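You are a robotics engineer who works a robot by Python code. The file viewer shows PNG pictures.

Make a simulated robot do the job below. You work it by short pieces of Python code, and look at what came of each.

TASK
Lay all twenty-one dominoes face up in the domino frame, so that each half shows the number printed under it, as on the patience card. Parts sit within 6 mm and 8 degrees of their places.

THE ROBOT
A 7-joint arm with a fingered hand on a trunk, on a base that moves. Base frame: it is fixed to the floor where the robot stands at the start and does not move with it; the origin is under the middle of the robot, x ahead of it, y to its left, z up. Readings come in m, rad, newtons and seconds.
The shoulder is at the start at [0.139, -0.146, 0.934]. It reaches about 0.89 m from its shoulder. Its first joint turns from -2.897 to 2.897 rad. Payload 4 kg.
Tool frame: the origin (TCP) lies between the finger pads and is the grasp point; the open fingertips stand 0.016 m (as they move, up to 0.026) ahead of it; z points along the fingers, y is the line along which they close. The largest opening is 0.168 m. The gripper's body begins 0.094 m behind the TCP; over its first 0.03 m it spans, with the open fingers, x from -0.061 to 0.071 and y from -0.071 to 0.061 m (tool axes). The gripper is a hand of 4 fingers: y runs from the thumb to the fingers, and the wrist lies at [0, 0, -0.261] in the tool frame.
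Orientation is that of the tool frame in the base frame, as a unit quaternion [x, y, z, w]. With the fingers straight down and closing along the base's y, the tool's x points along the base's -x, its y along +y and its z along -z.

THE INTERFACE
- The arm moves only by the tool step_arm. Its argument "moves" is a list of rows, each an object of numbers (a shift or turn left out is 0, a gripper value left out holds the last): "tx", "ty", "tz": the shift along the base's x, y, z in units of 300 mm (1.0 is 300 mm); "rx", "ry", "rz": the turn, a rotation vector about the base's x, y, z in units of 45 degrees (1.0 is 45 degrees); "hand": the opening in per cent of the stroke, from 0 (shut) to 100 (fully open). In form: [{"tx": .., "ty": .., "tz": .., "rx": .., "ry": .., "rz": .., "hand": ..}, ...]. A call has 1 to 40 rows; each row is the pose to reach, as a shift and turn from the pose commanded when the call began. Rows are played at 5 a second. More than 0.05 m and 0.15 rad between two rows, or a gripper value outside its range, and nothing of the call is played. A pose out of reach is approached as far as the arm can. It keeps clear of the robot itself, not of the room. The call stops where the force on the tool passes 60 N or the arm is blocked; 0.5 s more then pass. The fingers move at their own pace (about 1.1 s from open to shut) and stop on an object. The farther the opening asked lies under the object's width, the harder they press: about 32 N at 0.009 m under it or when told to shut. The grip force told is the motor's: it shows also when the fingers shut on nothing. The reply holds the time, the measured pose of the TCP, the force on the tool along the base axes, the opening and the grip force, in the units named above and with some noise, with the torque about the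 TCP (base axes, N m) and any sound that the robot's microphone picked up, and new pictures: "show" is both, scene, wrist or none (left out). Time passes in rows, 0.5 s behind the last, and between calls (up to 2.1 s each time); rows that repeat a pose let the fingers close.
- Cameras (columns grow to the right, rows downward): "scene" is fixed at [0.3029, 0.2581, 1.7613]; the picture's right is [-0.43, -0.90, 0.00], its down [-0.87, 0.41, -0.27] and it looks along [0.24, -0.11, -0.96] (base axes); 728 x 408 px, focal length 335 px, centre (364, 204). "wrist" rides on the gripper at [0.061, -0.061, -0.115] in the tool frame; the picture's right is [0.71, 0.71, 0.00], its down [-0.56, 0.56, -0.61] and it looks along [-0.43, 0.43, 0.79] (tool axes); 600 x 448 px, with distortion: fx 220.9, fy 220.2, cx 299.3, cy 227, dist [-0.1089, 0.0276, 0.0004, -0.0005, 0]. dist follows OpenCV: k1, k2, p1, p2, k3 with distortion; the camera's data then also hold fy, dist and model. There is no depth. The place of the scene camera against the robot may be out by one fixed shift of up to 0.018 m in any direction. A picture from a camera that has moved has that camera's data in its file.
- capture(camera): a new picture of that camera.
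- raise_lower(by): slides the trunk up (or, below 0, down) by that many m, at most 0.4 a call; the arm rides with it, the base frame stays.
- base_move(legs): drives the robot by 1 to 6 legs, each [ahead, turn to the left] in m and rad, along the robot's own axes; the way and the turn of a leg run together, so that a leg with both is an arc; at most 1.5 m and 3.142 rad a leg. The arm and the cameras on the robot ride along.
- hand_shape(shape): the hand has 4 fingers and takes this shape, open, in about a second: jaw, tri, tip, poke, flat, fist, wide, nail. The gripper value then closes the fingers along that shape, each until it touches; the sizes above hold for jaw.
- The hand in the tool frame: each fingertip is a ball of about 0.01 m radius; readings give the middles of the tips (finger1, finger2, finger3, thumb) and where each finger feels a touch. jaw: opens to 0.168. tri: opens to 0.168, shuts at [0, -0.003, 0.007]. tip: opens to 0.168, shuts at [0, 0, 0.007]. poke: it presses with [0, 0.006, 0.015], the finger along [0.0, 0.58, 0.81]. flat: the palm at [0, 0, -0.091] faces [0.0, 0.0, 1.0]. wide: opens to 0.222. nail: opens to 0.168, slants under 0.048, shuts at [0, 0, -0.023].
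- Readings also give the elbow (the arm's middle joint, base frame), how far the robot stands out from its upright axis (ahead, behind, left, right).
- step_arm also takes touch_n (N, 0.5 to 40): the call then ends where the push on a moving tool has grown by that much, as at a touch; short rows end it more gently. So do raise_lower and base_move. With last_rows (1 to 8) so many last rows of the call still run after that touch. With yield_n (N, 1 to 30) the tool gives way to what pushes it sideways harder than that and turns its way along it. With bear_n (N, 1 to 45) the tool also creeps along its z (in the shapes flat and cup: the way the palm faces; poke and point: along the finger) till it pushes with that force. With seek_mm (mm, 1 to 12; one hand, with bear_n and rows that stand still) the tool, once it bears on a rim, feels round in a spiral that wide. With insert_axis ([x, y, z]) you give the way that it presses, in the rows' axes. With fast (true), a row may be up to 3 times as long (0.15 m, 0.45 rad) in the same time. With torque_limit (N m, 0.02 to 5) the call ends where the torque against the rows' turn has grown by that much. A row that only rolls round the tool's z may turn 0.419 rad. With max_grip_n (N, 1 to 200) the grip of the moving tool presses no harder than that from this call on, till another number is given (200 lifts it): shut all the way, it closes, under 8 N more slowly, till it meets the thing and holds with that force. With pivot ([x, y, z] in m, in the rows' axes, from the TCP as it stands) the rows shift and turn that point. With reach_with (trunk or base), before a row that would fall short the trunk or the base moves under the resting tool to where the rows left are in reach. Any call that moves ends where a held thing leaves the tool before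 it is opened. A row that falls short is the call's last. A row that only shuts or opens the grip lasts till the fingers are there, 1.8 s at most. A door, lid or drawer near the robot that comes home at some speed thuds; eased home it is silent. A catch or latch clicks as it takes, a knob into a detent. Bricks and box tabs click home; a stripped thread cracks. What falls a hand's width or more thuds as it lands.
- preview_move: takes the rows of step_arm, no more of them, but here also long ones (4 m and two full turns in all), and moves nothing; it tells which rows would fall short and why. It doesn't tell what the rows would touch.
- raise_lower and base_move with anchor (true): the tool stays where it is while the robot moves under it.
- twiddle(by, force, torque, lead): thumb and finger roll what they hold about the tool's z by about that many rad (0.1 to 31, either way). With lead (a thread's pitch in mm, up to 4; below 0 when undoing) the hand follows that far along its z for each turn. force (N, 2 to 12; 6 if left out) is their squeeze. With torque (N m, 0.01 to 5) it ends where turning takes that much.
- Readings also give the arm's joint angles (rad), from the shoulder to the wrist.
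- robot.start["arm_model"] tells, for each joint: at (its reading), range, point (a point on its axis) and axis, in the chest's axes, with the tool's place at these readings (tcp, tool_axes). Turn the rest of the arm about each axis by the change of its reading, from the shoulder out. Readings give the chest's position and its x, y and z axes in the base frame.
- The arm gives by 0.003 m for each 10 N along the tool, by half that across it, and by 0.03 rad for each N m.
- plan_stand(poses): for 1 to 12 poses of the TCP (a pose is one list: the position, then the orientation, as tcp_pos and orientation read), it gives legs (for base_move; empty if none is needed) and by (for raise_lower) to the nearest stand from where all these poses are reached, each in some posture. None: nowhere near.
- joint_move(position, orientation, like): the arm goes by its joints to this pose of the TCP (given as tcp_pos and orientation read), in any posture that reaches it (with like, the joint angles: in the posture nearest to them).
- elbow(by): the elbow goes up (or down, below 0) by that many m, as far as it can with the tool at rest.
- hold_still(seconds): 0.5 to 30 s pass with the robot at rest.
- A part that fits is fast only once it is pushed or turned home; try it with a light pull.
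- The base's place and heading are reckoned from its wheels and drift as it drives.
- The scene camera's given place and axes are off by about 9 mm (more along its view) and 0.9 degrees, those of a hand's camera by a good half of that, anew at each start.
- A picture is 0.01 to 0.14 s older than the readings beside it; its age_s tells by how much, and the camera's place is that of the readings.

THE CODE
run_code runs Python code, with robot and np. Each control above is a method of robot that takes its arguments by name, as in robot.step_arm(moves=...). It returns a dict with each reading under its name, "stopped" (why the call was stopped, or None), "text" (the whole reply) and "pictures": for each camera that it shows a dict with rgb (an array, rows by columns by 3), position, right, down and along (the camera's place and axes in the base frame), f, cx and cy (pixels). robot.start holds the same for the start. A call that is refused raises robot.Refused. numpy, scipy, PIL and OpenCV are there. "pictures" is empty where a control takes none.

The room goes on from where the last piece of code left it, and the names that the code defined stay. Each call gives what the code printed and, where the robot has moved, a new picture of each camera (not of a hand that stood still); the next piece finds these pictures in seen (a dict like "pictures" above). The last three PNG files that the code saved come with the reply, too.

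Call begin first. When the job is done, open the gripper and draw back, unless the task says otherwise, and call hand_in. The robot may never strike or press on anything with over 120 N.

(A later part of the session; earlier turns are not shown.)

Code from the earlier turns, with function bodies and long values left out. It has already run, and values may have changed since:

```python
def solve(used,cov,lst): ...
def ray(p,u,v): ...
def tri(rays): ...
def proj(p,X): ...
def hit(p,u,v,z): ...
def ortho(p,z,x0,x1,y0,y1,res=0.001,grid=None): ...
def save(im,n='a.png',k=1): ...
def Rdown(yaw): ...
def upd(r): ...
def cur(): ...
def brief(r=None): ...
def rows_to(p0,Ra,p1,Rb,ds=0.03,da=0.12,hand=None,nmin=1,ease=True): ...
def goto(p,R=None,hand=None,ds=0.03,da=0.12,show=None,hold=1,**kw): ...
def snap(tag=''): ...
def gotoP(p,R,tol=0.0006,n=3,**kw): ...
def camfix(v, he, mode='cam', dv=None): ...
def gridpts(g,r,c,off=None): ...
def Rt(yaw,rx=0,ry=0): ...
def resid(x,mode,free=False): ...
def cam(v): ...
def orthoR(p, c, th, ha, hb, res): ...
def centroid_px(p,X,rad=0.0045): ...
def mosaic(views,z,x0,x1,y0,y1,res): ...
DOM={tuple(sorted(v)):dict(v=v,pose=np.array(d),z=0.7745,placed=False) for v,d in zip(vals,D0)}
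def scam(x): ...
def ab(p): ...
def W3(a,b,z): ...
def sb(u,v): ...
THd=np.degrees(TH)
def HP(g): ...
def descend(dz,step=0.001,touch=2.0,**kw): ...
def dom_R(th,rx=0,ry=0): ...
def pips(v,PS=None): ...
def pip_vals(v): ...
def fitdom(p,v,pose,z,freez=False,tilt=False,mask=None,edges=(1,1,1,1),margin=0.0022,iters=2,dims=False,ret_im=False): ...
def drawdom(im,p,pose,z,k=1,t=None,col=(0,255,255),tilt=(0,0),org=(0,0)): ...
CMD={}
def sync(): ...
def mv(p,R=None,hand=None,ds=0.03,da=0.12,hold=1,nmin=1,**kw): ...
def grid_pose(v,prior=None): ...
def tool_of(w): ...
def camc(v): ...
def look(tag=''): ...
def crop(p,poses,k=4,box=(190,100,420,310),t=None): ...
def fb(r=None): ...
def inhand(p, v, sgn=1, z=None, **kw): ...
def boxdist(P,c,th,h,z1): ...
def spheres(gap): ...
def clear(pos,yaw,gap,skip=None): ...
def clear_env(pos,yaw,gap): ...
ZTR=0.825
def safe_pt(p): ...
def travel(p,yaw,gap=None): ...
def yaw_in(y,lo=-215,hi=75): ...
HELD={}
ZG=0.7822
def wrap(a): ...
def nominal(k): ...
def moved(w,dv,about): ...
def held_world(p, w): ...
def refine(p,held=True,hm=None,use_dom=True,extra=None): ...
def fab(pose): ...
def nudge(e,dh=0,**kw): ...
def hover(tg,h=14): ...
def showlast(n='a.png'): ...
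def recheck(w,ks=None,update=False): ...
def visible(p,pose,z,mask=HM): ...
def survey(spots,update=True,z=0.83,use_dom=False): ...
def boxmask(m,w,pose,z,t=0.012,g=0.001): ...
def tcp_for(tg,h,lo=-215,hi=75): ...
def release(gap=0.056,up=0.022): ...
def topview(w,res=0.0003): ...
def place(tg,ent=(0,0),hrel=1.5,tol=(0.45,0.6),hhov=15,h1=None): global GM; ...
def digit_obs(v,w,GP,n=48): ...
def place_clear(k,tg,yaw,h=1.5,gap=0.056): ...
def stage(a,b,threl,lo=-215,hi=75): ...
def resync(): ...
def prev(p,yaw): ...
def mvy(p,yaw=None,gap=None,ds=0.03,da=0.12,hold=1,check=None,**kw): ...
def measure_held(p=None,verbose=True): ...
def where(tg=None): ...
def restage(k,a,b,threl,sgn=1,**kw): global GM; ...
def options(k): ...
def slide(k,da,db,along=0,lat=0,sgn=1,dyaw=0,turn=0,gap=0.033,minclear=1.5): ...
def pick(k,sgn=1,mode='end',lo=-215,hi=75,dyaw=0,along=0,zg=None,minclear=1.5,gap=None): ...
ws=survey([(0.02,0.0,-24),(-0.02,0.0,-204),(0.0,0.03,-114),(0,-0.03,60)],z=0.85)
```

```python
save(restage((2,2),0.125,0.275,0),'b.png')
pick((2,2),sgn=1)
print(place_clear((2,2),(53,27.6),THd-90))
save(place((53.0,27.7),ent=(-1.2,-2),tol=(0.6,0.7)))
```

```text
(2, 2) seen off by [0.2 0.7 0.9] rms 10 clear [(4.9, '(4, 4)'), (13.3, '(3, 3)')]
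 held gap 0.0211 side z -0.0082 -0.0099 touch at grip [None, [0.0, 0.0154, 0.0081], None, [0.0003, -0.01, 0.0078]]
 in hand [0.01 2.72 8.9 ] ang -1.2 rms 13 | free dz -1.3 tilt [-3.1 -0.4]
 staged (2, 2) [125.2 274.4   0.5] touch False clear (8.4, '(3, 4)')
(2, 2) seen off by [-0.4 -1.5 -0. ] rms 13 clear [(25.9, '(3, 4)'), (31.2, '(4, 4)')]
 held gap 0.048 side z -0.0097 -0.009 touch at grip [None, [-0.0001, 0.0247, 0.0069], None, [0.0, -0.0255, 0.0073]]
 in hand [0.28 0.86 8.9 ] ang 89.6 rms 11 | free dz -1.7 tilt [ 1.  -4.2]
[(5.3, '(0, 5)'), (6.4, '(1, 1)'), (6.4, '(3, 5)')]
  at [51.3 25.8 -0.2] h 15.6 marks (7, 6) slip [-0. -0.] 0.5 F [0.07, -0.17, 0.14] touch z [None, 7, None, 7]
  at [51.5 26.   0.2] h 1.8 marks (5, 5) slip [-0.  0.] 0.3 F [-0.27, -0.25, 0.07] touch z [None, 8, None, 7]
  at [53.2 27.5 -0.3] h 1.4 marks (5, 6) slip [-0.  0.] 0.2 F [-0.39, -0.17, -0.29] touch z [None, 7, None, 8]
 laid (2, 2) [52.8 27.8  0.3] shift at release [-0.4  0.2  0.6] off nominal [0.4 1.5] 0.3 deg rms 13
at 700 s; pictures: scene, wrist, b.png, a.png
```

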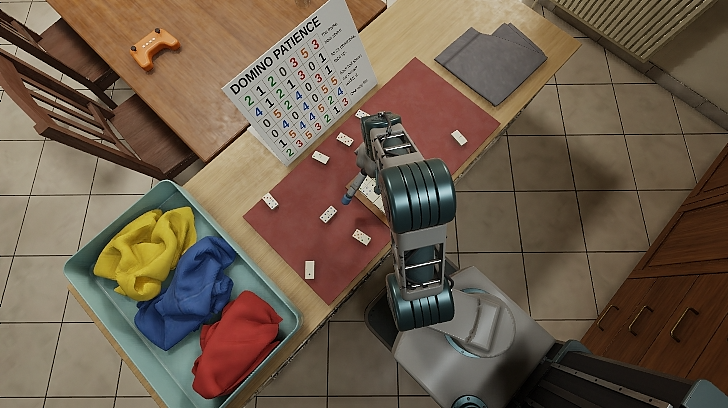

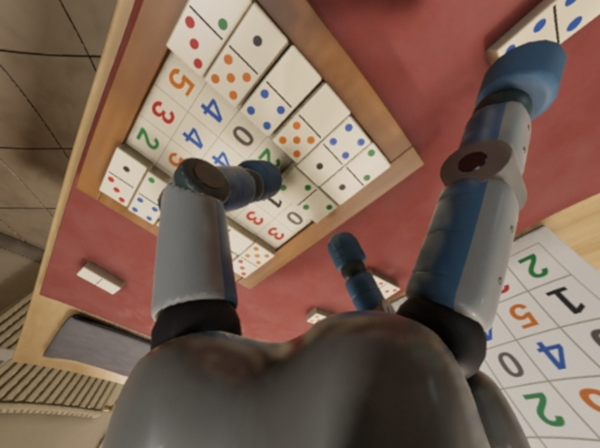

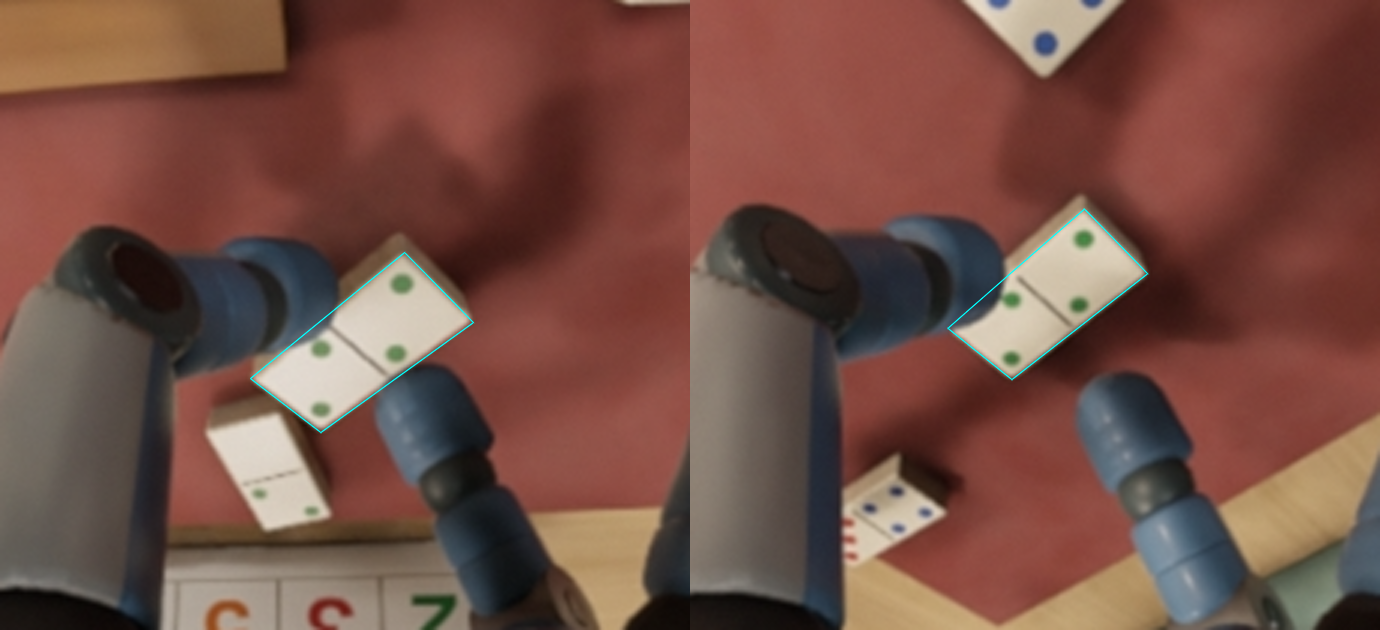

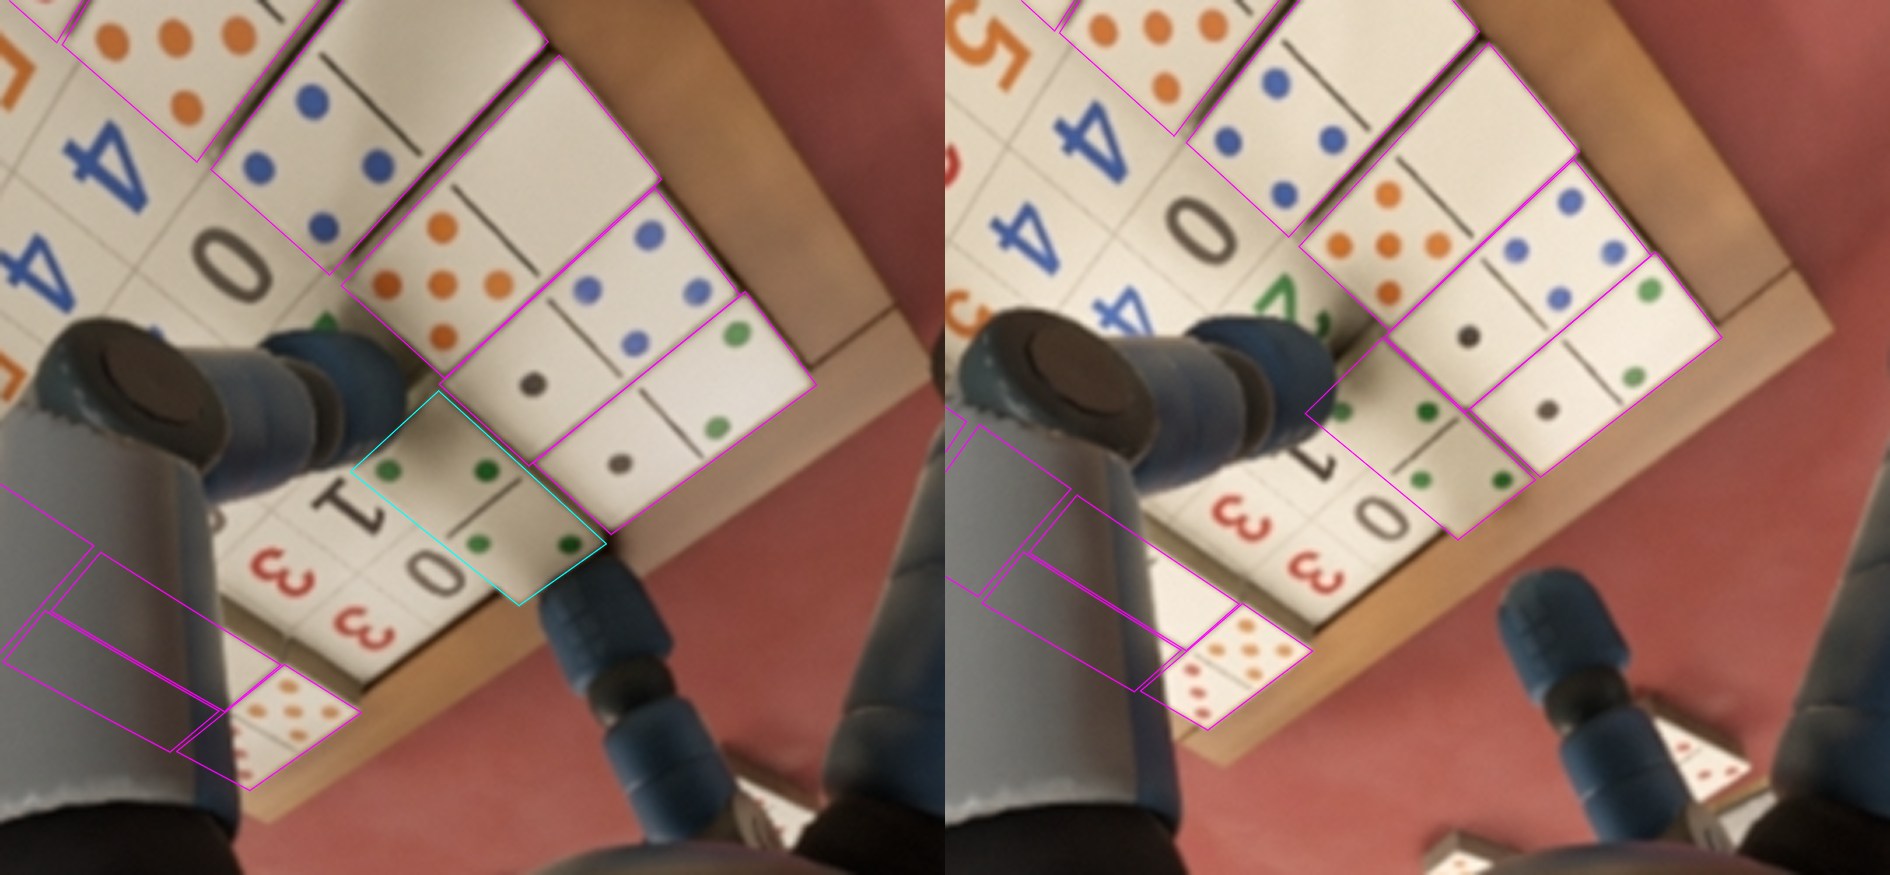

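```python
pick((3,3),sgn=1)
print(place_clear((3,3),(53,-27.1),THd-90))
save(place((53.0,-27.1),ent=(-1.2,2),tol=(0.6,0.7)))
d=DOM[(0,1)];y=np.degrees(d['pose'][2])
for dy in(0,8,12,16):
    for al in(0,0.008,0.014):
        c=np.array([*d['pose'][:2],ZG])+al*np.array([np.cos(d['pose'][2]),np.sin(d['pose'][2]),0])
        print(dy,al,clear(c,y+dy,0.036,(0,1))[:2])
```

```text
(3, 3) seen off by [ 0.8  0.6 -0.3] rms 11 clear [(5.4, '(4, 5)'), (11.3, '(0, 2)')]
 held gap 0.0478 side z -0.0101 -0.0096 touch at grip [None, [0.0, 0.0237, 0.0081], None, [0.0003, -0.0258, 0.0082]]
 in hand [ 0.49 -0.15  8.9 ] ang 90.0 rms 12 | free dz -1.6 tilt [ 1.2 -3.2]
[(4.5, '(0, 3)'), (6.4, '(1, 2)'), (6.4, '(1, 4)')]
  at [ 52.5 -25.1   0.1] h 15.8 marks (12, 4) slip [-0.1  0.1] -0.3 F [-0.11, -0.16, -0.18] touch z [None, 8, None, 10]
  at [ 51.8 -25.8   0.1] h 15.6 marks (12, 4) slip [-0.  0.] -0.4 F [-0.14, -0.07, -0.32] touch z [None, 8, None, 10]
  at [ 51.5 -24.7   0.1] h 1.4 marks (11, 4) slip [ 0.1 -0. ] -0.3 F [-0.18, -0.1, -0.33] touch z [None, 9, None, 8]
  at [ 52.5 -27.3   0.1] h 1.0 marks (11, 4) slip [-0.  -0.1] -0.4 F [-0.39, 0.44, 0.1] touch z [None, 10, None, 9]
 laid (3, 3) [ 52.7 -27.3   0.3] shift at release [ 0.1 -0.   0.2] off nominal [ 0.2 -1.1] 0.3 deg rms 12
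0 0 [(-6.6, 'tray'), (33.7, '(4, 4)')]
0 0.008 [(-1.2, 'tray'), (29.2, '(4, 4)')]
0 0.014 [(2.9, 'tray'), (26.5, '(4, 4)')]
8 0 [(6.4, 'tray'), (46.4, '(4, 4)')]
8 0.008 [(11.9, 'tray'), (42.8, '(4, 4)')]
8 0.014 [(15.9, 'tray'), (40.6, '(4, 4)')]
12 0 [(13.5, 'tray'), (53.8, '(4, 4)')]
12 0.008 [(18.9, 'tray'), (50.3, '(4, 4)')]
12 0.014 [(23.0, 'tray'), (48.3, '(4, 4)')]
16 0 [(19.7, 'tray'), (61.5, '(4, 4)')]
16 0.008 [(25.1, 'tray'), (58.2, '(4, 4)')]
16 0.014 [(29.1, 'tray'), (56.2, '(4, 4)')]
at 721 s; pictures: scene, wrist, a.png
```

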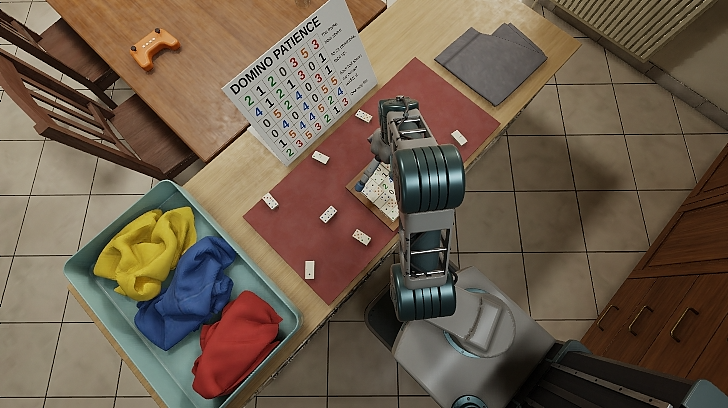

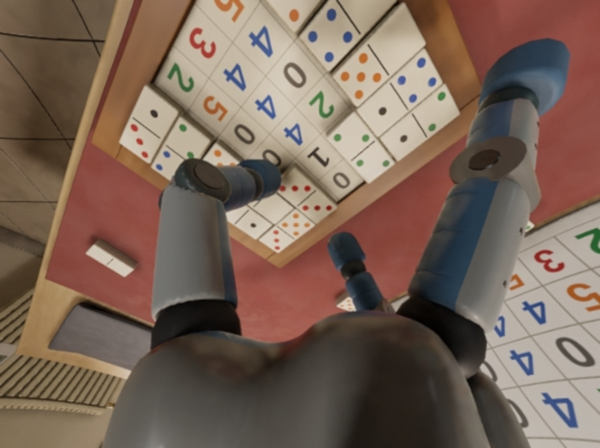

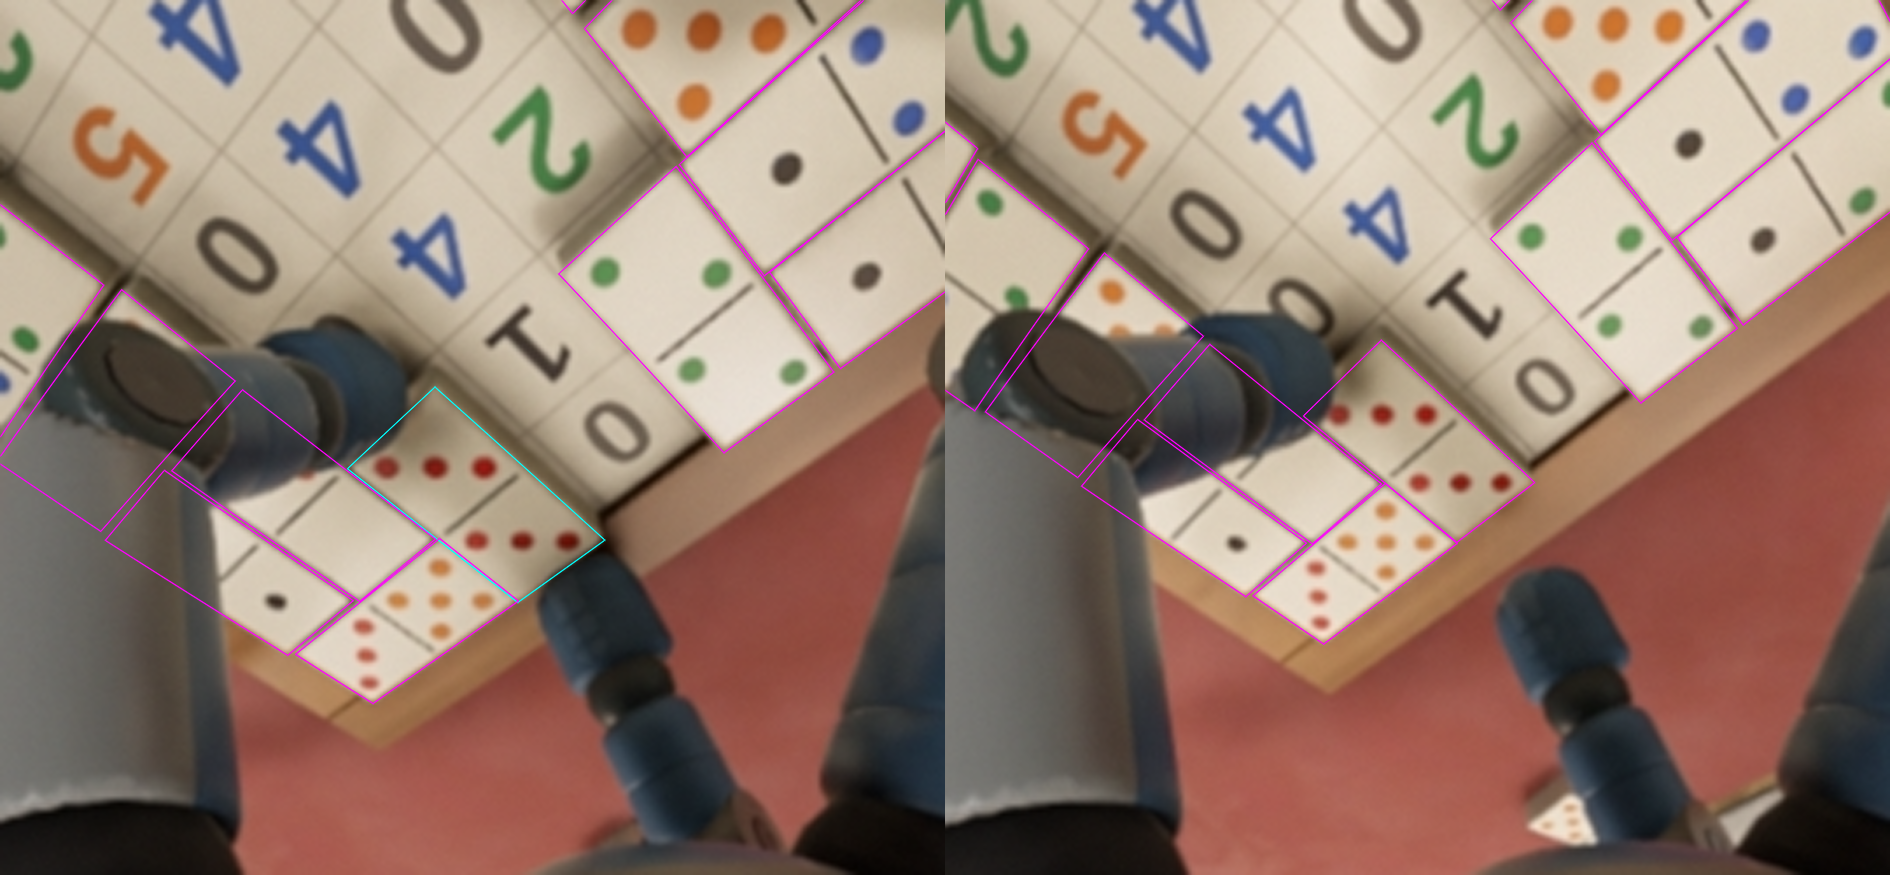

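```python
mvy([*CMD['p'][:2],ZTR],gap=0.036,hold=2)
save(slide((0,1),0.0,-0.075,along=0.003,dyaw=14,turn=29,gap=0.036))
options((0,1))
```

```text
[(19.2, 'tray'), (56.2, '(4, 4)'), (85.4, '(3, 4)')]
seen off by [-0.7  0.4 -1.8]
0.0218 [None, [0.0019, 0.0115, 0.0074], None, [-0.0019, -0.0137, 0.0073]]
0.0218 [None, [0.0015, 0.012, 0.0079], None, [-0.0021, -0.0134, 0.0079]]
now [ -3.3 280.6 -13.6] expected [ -3.7 280.4 -15.6] rms 8
(0, 1) [ -3. 281. -14.] end [(7.7, '(2, 5)'), (32.4, 'tray')]  | side [(24.9, '(4, 4)'), (31.4, '(2, 5)')]
at 738 s; pictures: scene, wrist, a.png
```

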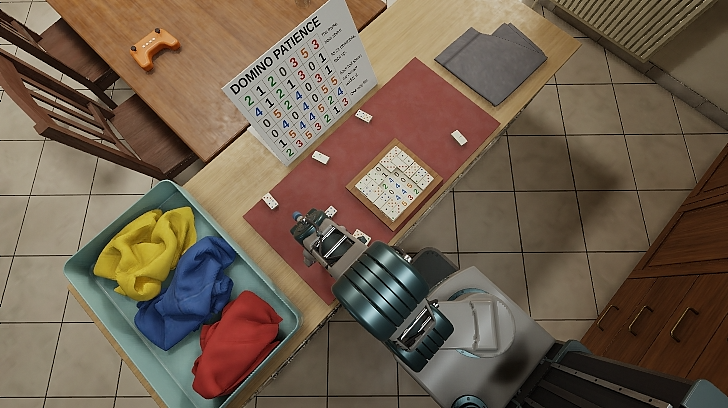

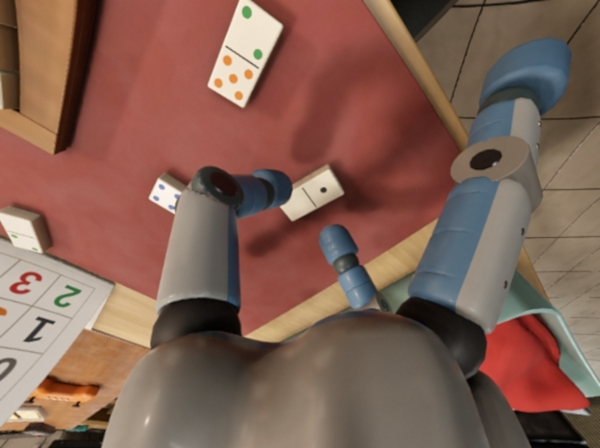

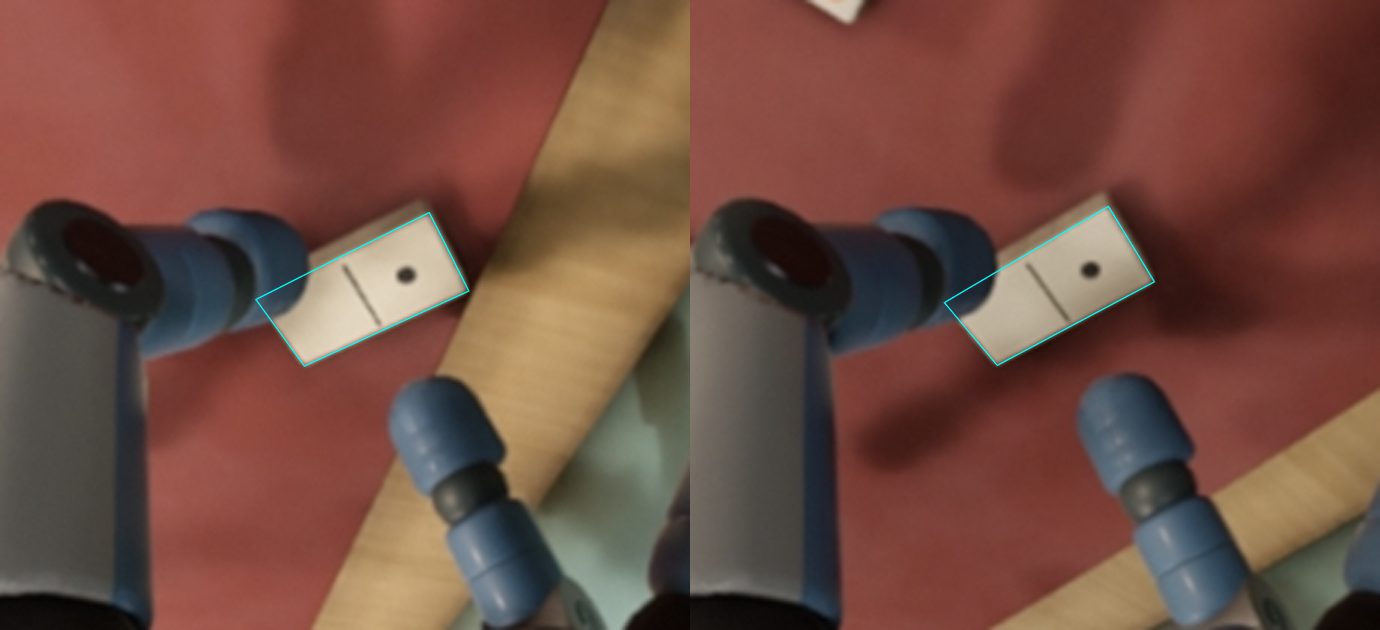

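```python
pick((0,1),sgn=1)
save(np.hstack([crop(HELD['pre'][0],[HELD['pre'][1]]),crop(HELD['view'][0],[HELD['view'][1]])]),'b.png')
assert abs(np.degrees(HELD['ang'])-90)<1.5 and abs(HELD['X'][0])<0.002
save(place((52.9,0.25),ent=(-1.2,0),tol=(0.7,0.7)))
```

```text
(0, 1) seen off by [ 0.4 -0.8 -0.2] rms 11 clear [(7.6, '(2, 5)'), (32.3, 'tray')]
 held gap 0.0459 side z -0.0077 -0.0103 touch at grip [None, [0.0004, 0.025, 0.0094], None, [-0.0003, -0.0252, 0.008]]
 in hand [-0.03  0.91  8.9 ] ang 90.0 rms 11 | free dz 1.3 tilt [ 1.7 -0.9]
  at [52.   0.4 -0.3] h 14.7 marks (9, 7) slip [ 0.1 -0. ] 0.5 F [-0.23, 0.02, -0.52] touch z [None, 9, None, 8]
  at [52.1  0.4  0.1] h 1.6 marks (7, 7) slip [ 0.3 -0. ] 0.4 F [-0.08, -0.19, 0.09] touch z [None, 8, None, 9]
  at [52.   0.4  0.1] h 1.8 marks (7, 7) slip [ 0.3 -0. ] 0.4 F [-0.17, -0.12, -0.58] touch z [None, 8, None, 8]
  at [52.8 -0.4  0.1] h 1.7 marks (7, 7) slip [0.3 0. ] 0.6 F [0.33, 0.24, -0.19] touch z [None, 9, None, 8]
 laid (0, 1) [52.8 -0.2  0.2] shift at release [0.  0.2 0. ] off nominal [ 0.4 -0.2] 0.2 deg rms 11
at 762 s; pictures: scene, wrist, b.png, a.png
```

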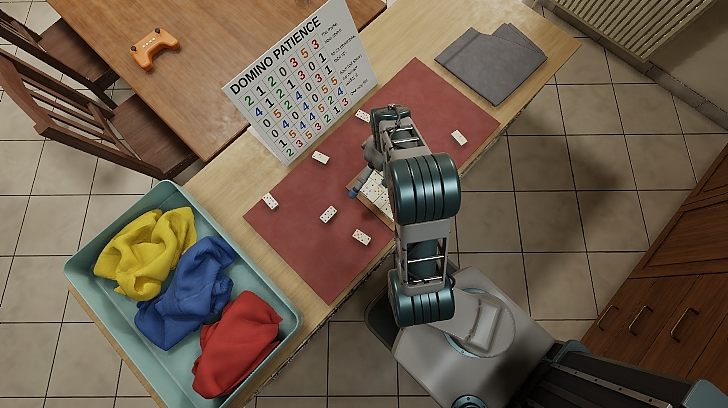

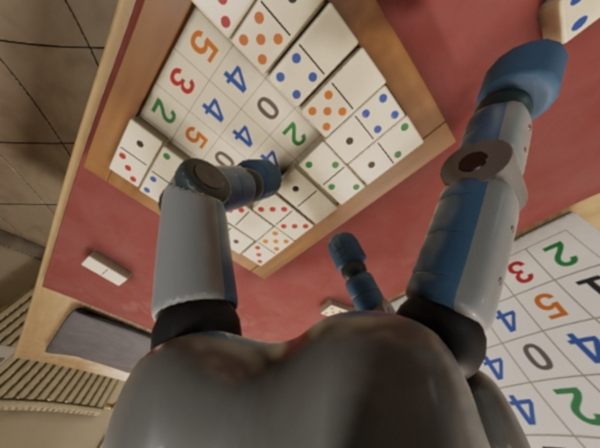

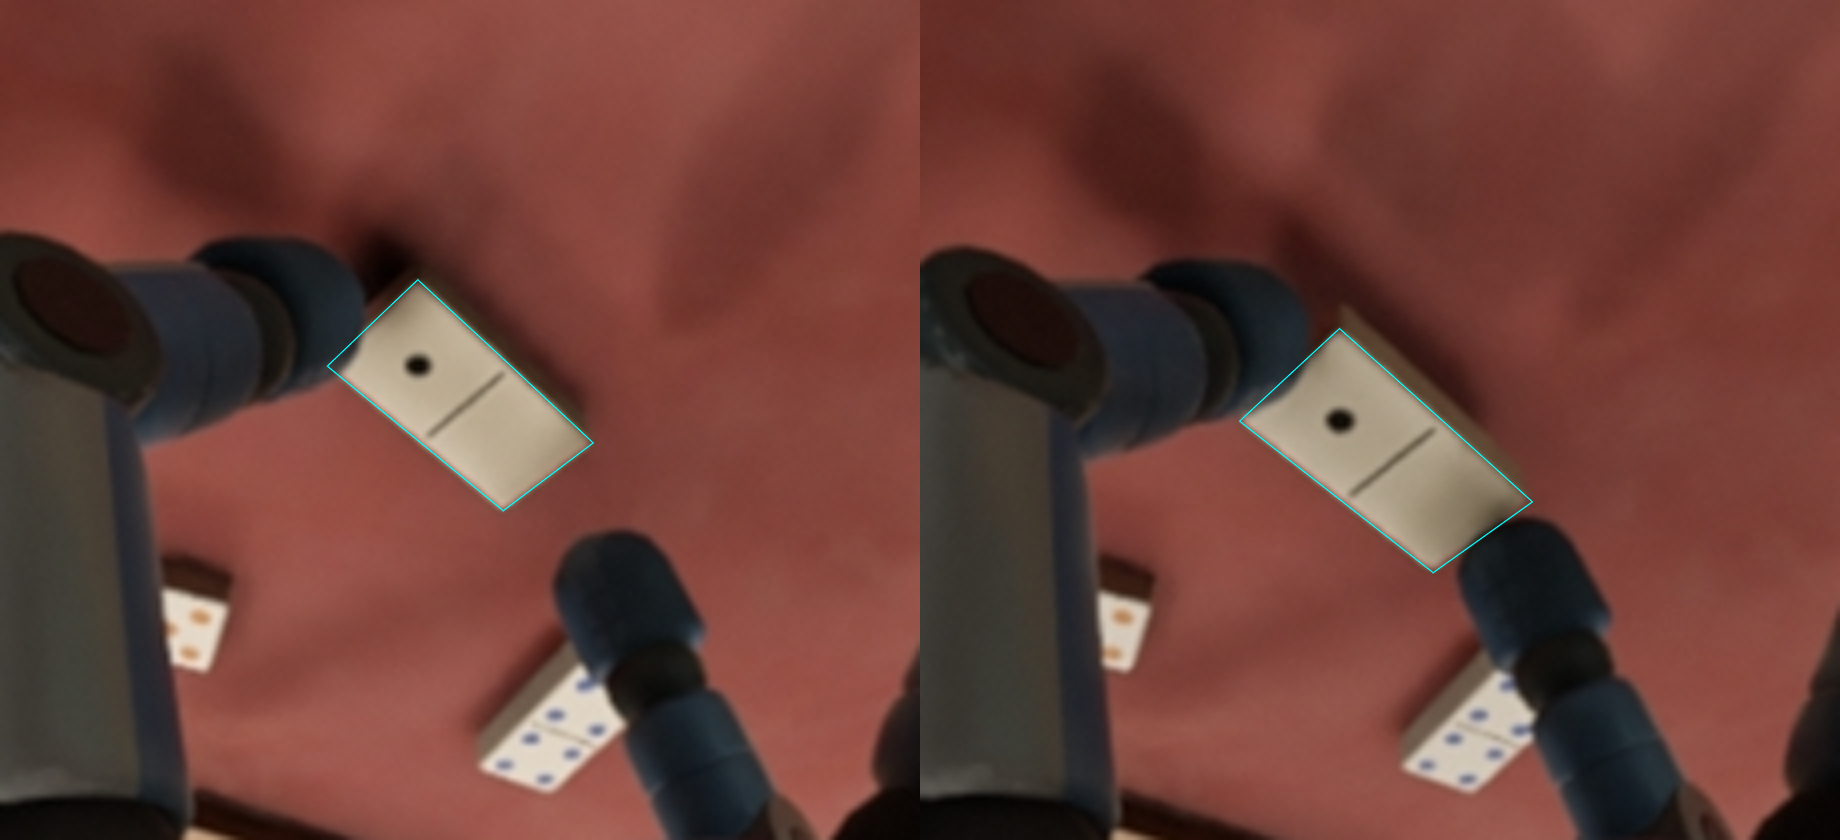

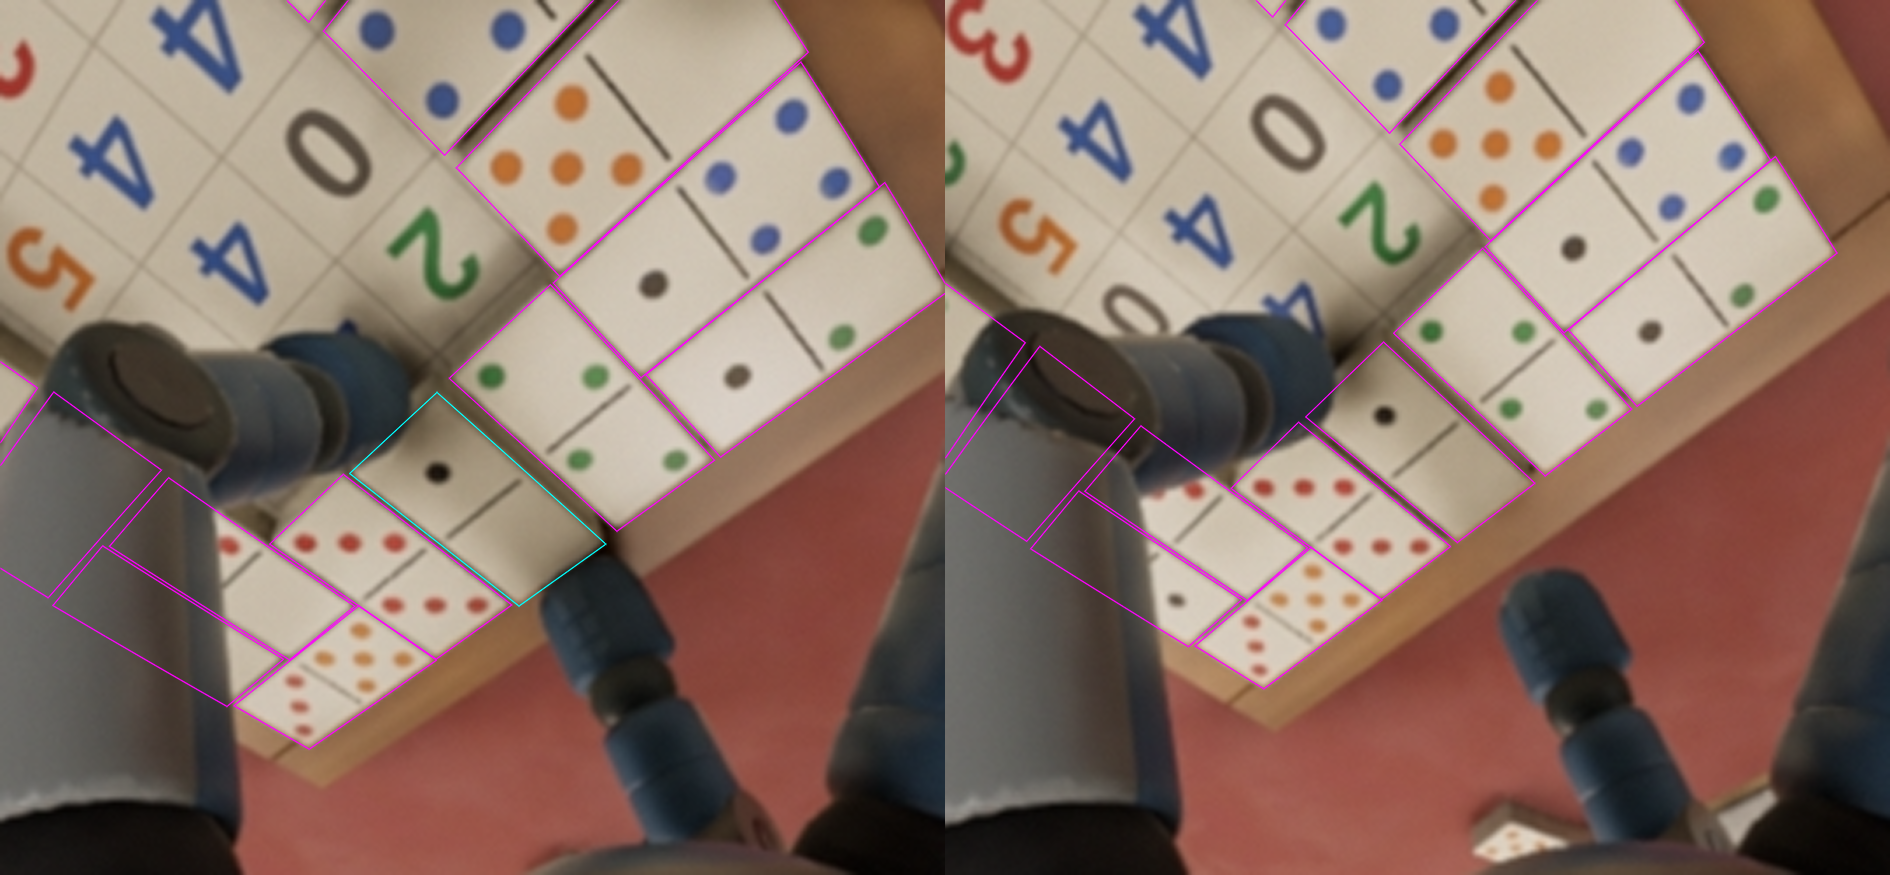

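```python
pick((4,5),sgn=1,gap=0.056)
print(place_clear((4,5),(-53,28.0),THd-90))
save(place((-53.0,28.0),ent=(1.2,-2),tol=(0.6,0.7)))
```

```text
(4, 5) seen off by [ 0.8  0.4 -0. ] rms 11 clear [(8.3, 'card'), (49.2, '(0, 2)')]
 held gap 0.0474 side z -0.0098 -0.0099 touch at grip [None, [-0.0001, 0.026, 0.0083], None, [-0.0001, -0.0251, 0.0085]]
 in hand [0.36 1.04 8.9 ] ang 90.1 rms 12 | free dz 0.6 tilt [ 1.9 -1.9]
[(4.9, '(0, 4)'), (6.4, '(1, 3)'), (6.4, '(2, 4)')]
  at [-51.1  26.    0. ] h 15.1 marks (3, 7) slip [-0.2 -0.1] 0.4 F [0.25, 0.35, -0.56] touch z [None, 8, None, 8]
  at [-51.7  25.3   0. ] h 14.9 marks (2, 7) slip [-0.1 -0. ] 0.5 F [0.43, -0.44, -0.01] touch z [None, 8, None, 8]
  at [-51.7  26.7   0. ] h 14.9 marks (3, 7) slip [-0.1  0. ] 0.3 F [0.34, 0.38, -0.08] touch z [None, 8, None, 8]
  at [-51.7  26.7   0. ] h 14.9 marks (3, 7) slip [-0. -0.] 0.3 F [0.28, 0.56, -0.38] touch z [None, 8, None, 8]
  at [-51.6  25.9   0. ] h 2.0 marks (2, 5) slip [ 0. -0.] 0.4 F [0.22, 0.13, -0.46] touch z [None, 9, None, 8]
  at [-52.9  27.5   0. ] h 1.8 marks (2, 4) slip [0. 0.] 0.3 F [0.01, 0.21, -0.26] touch z [None, 8, None, 8]
 laid (4, 5) [-53.8  27.9   0.6] shift at release [-0.9  0.4  0.5] off nominal [-1.4  1.7] 0.6 deg rms 12
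at 785 s; pictures: scene, wrist, a.png
```

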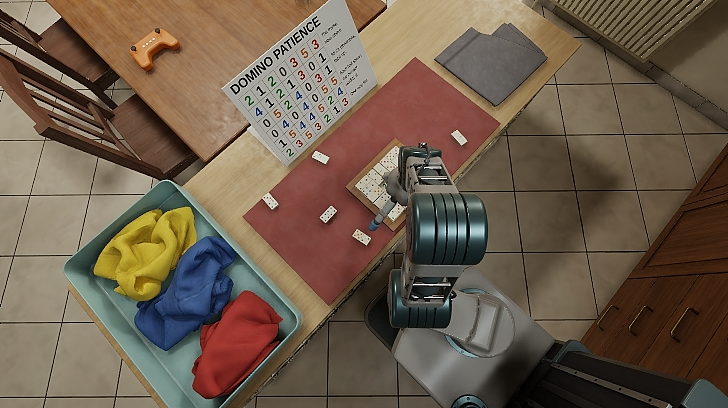

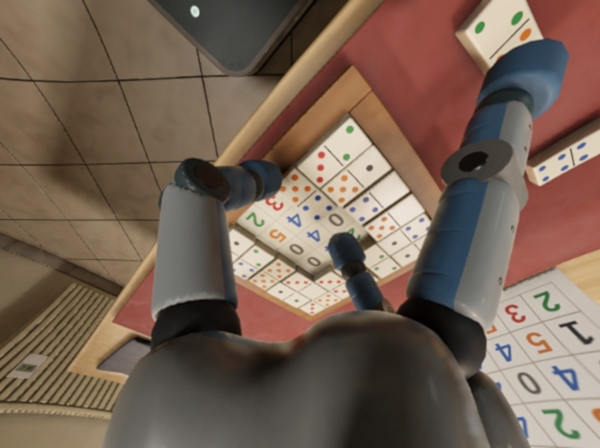

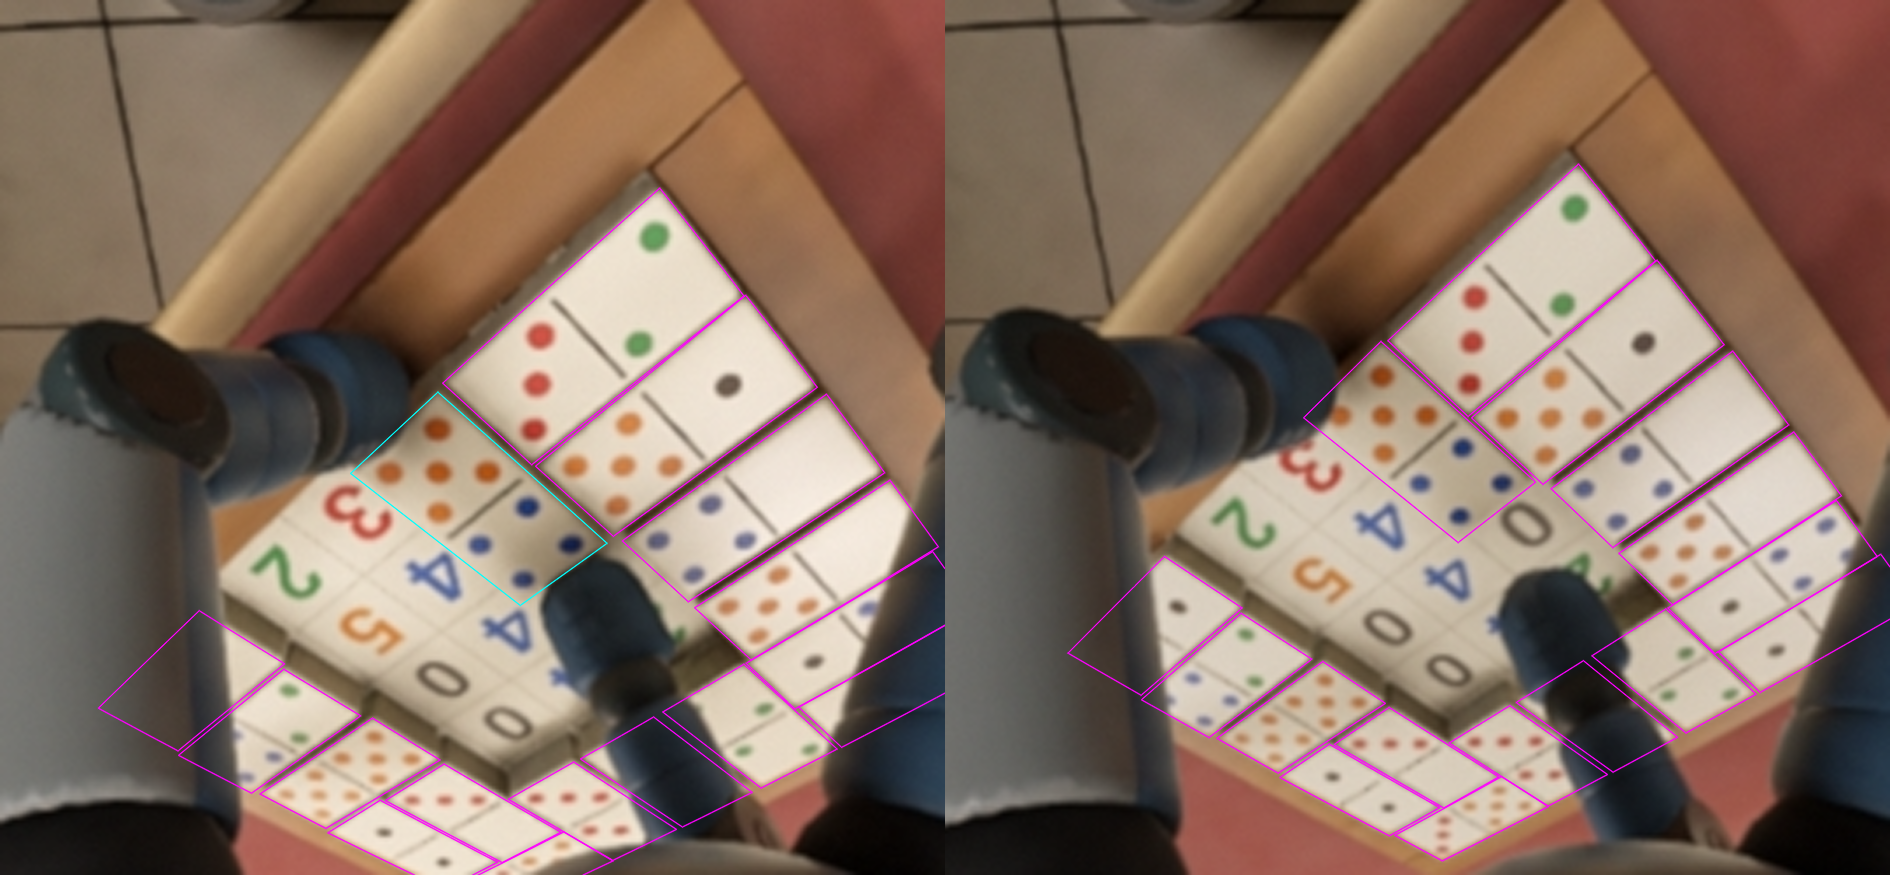

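```python
save(restage((2,5),-0.02,0.275,0),'b.png')
pick((2,5),sgn=1)
print(place_clear((2,5),(-53,-27.3),THd-90))
save(place((-52.8,-27.3),ent=(1.2,2),tol=(0.6,0.7)))
```

```text
(2, 5) seen off by [-0.1  0.2  1.2] rms 9 clear [(4.9, '(4, 4)'), (26.7, 'frame')]
 held gap 0.021 side z -0.0102 -0.0102 touch at grip [None, [0.0004, 0.0121, 0.009], None, [0.0001, -0.0113, 0.0093]]
 in hand [0.76 0.86 8.9 ] ang 0.7 rms 15 | free dz -0.7 tilt [-3.2 -1. ]
 staged (2, 5) [-19.5 274.8  -0.5] touch False clear (34.5, '(4, 4)')
(2, 5) seen off by [1.  0.6 0.3] rms 12 clear [(31.4, 'frame'), (34.7, 'tray')]
 held gap 0.048 side z -0.0097 -0.0081 touch at grip [None, [0.0001, 0.0253, 0.0087], None, [0.0001, -0.025, 0.0084]]
 in hand [-0.82  1.13  8.9 ] ang 89.7 rms 14 | free dz -1.1 tilt [ 2.  -2.4]
[(3.7, '(5, 5)'), (6.4, '(1, 5)'), (6.4, '(2, 3)')]
  at [-50.9 -25.   -0.1] h 14.7 marks (3, 2) slip [-0.1 -0. ] 0.4 F [-0.09, 0.0, -0.26] touch z [None, 8, None, 8]
  at [-51.6 -25.8  -0.1] h 15.4 marks (3, 2) slip [-0.1  0. ] 0.4 F [-0.14, 0.48, 0.0] touch z [None, 8, None, 8]
  at [-51.6 -25.3  -0. ] h 1.4 marks (3, 3) slip [ 0.2 -0. ] -0.1 F [-0.17, -0.31, -0.58] touch z [None, 8, None, 8]
  at [-52.4 -27.4  -0. ] h 1.8 marks (3, 2) slip [-0. -0.] 0.2 F [0.39, -0.03, -0.38] touch z [None, 8, None, 8]
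 laid (2, 5) [-53.2 -27.    0.7] shift at release [-0.8  0.5  0.8] off nominal [-0.8 -0.7] 0.7 deg rms 9
at 835 s; pictures: scene, wrist, b.png, a.png
```

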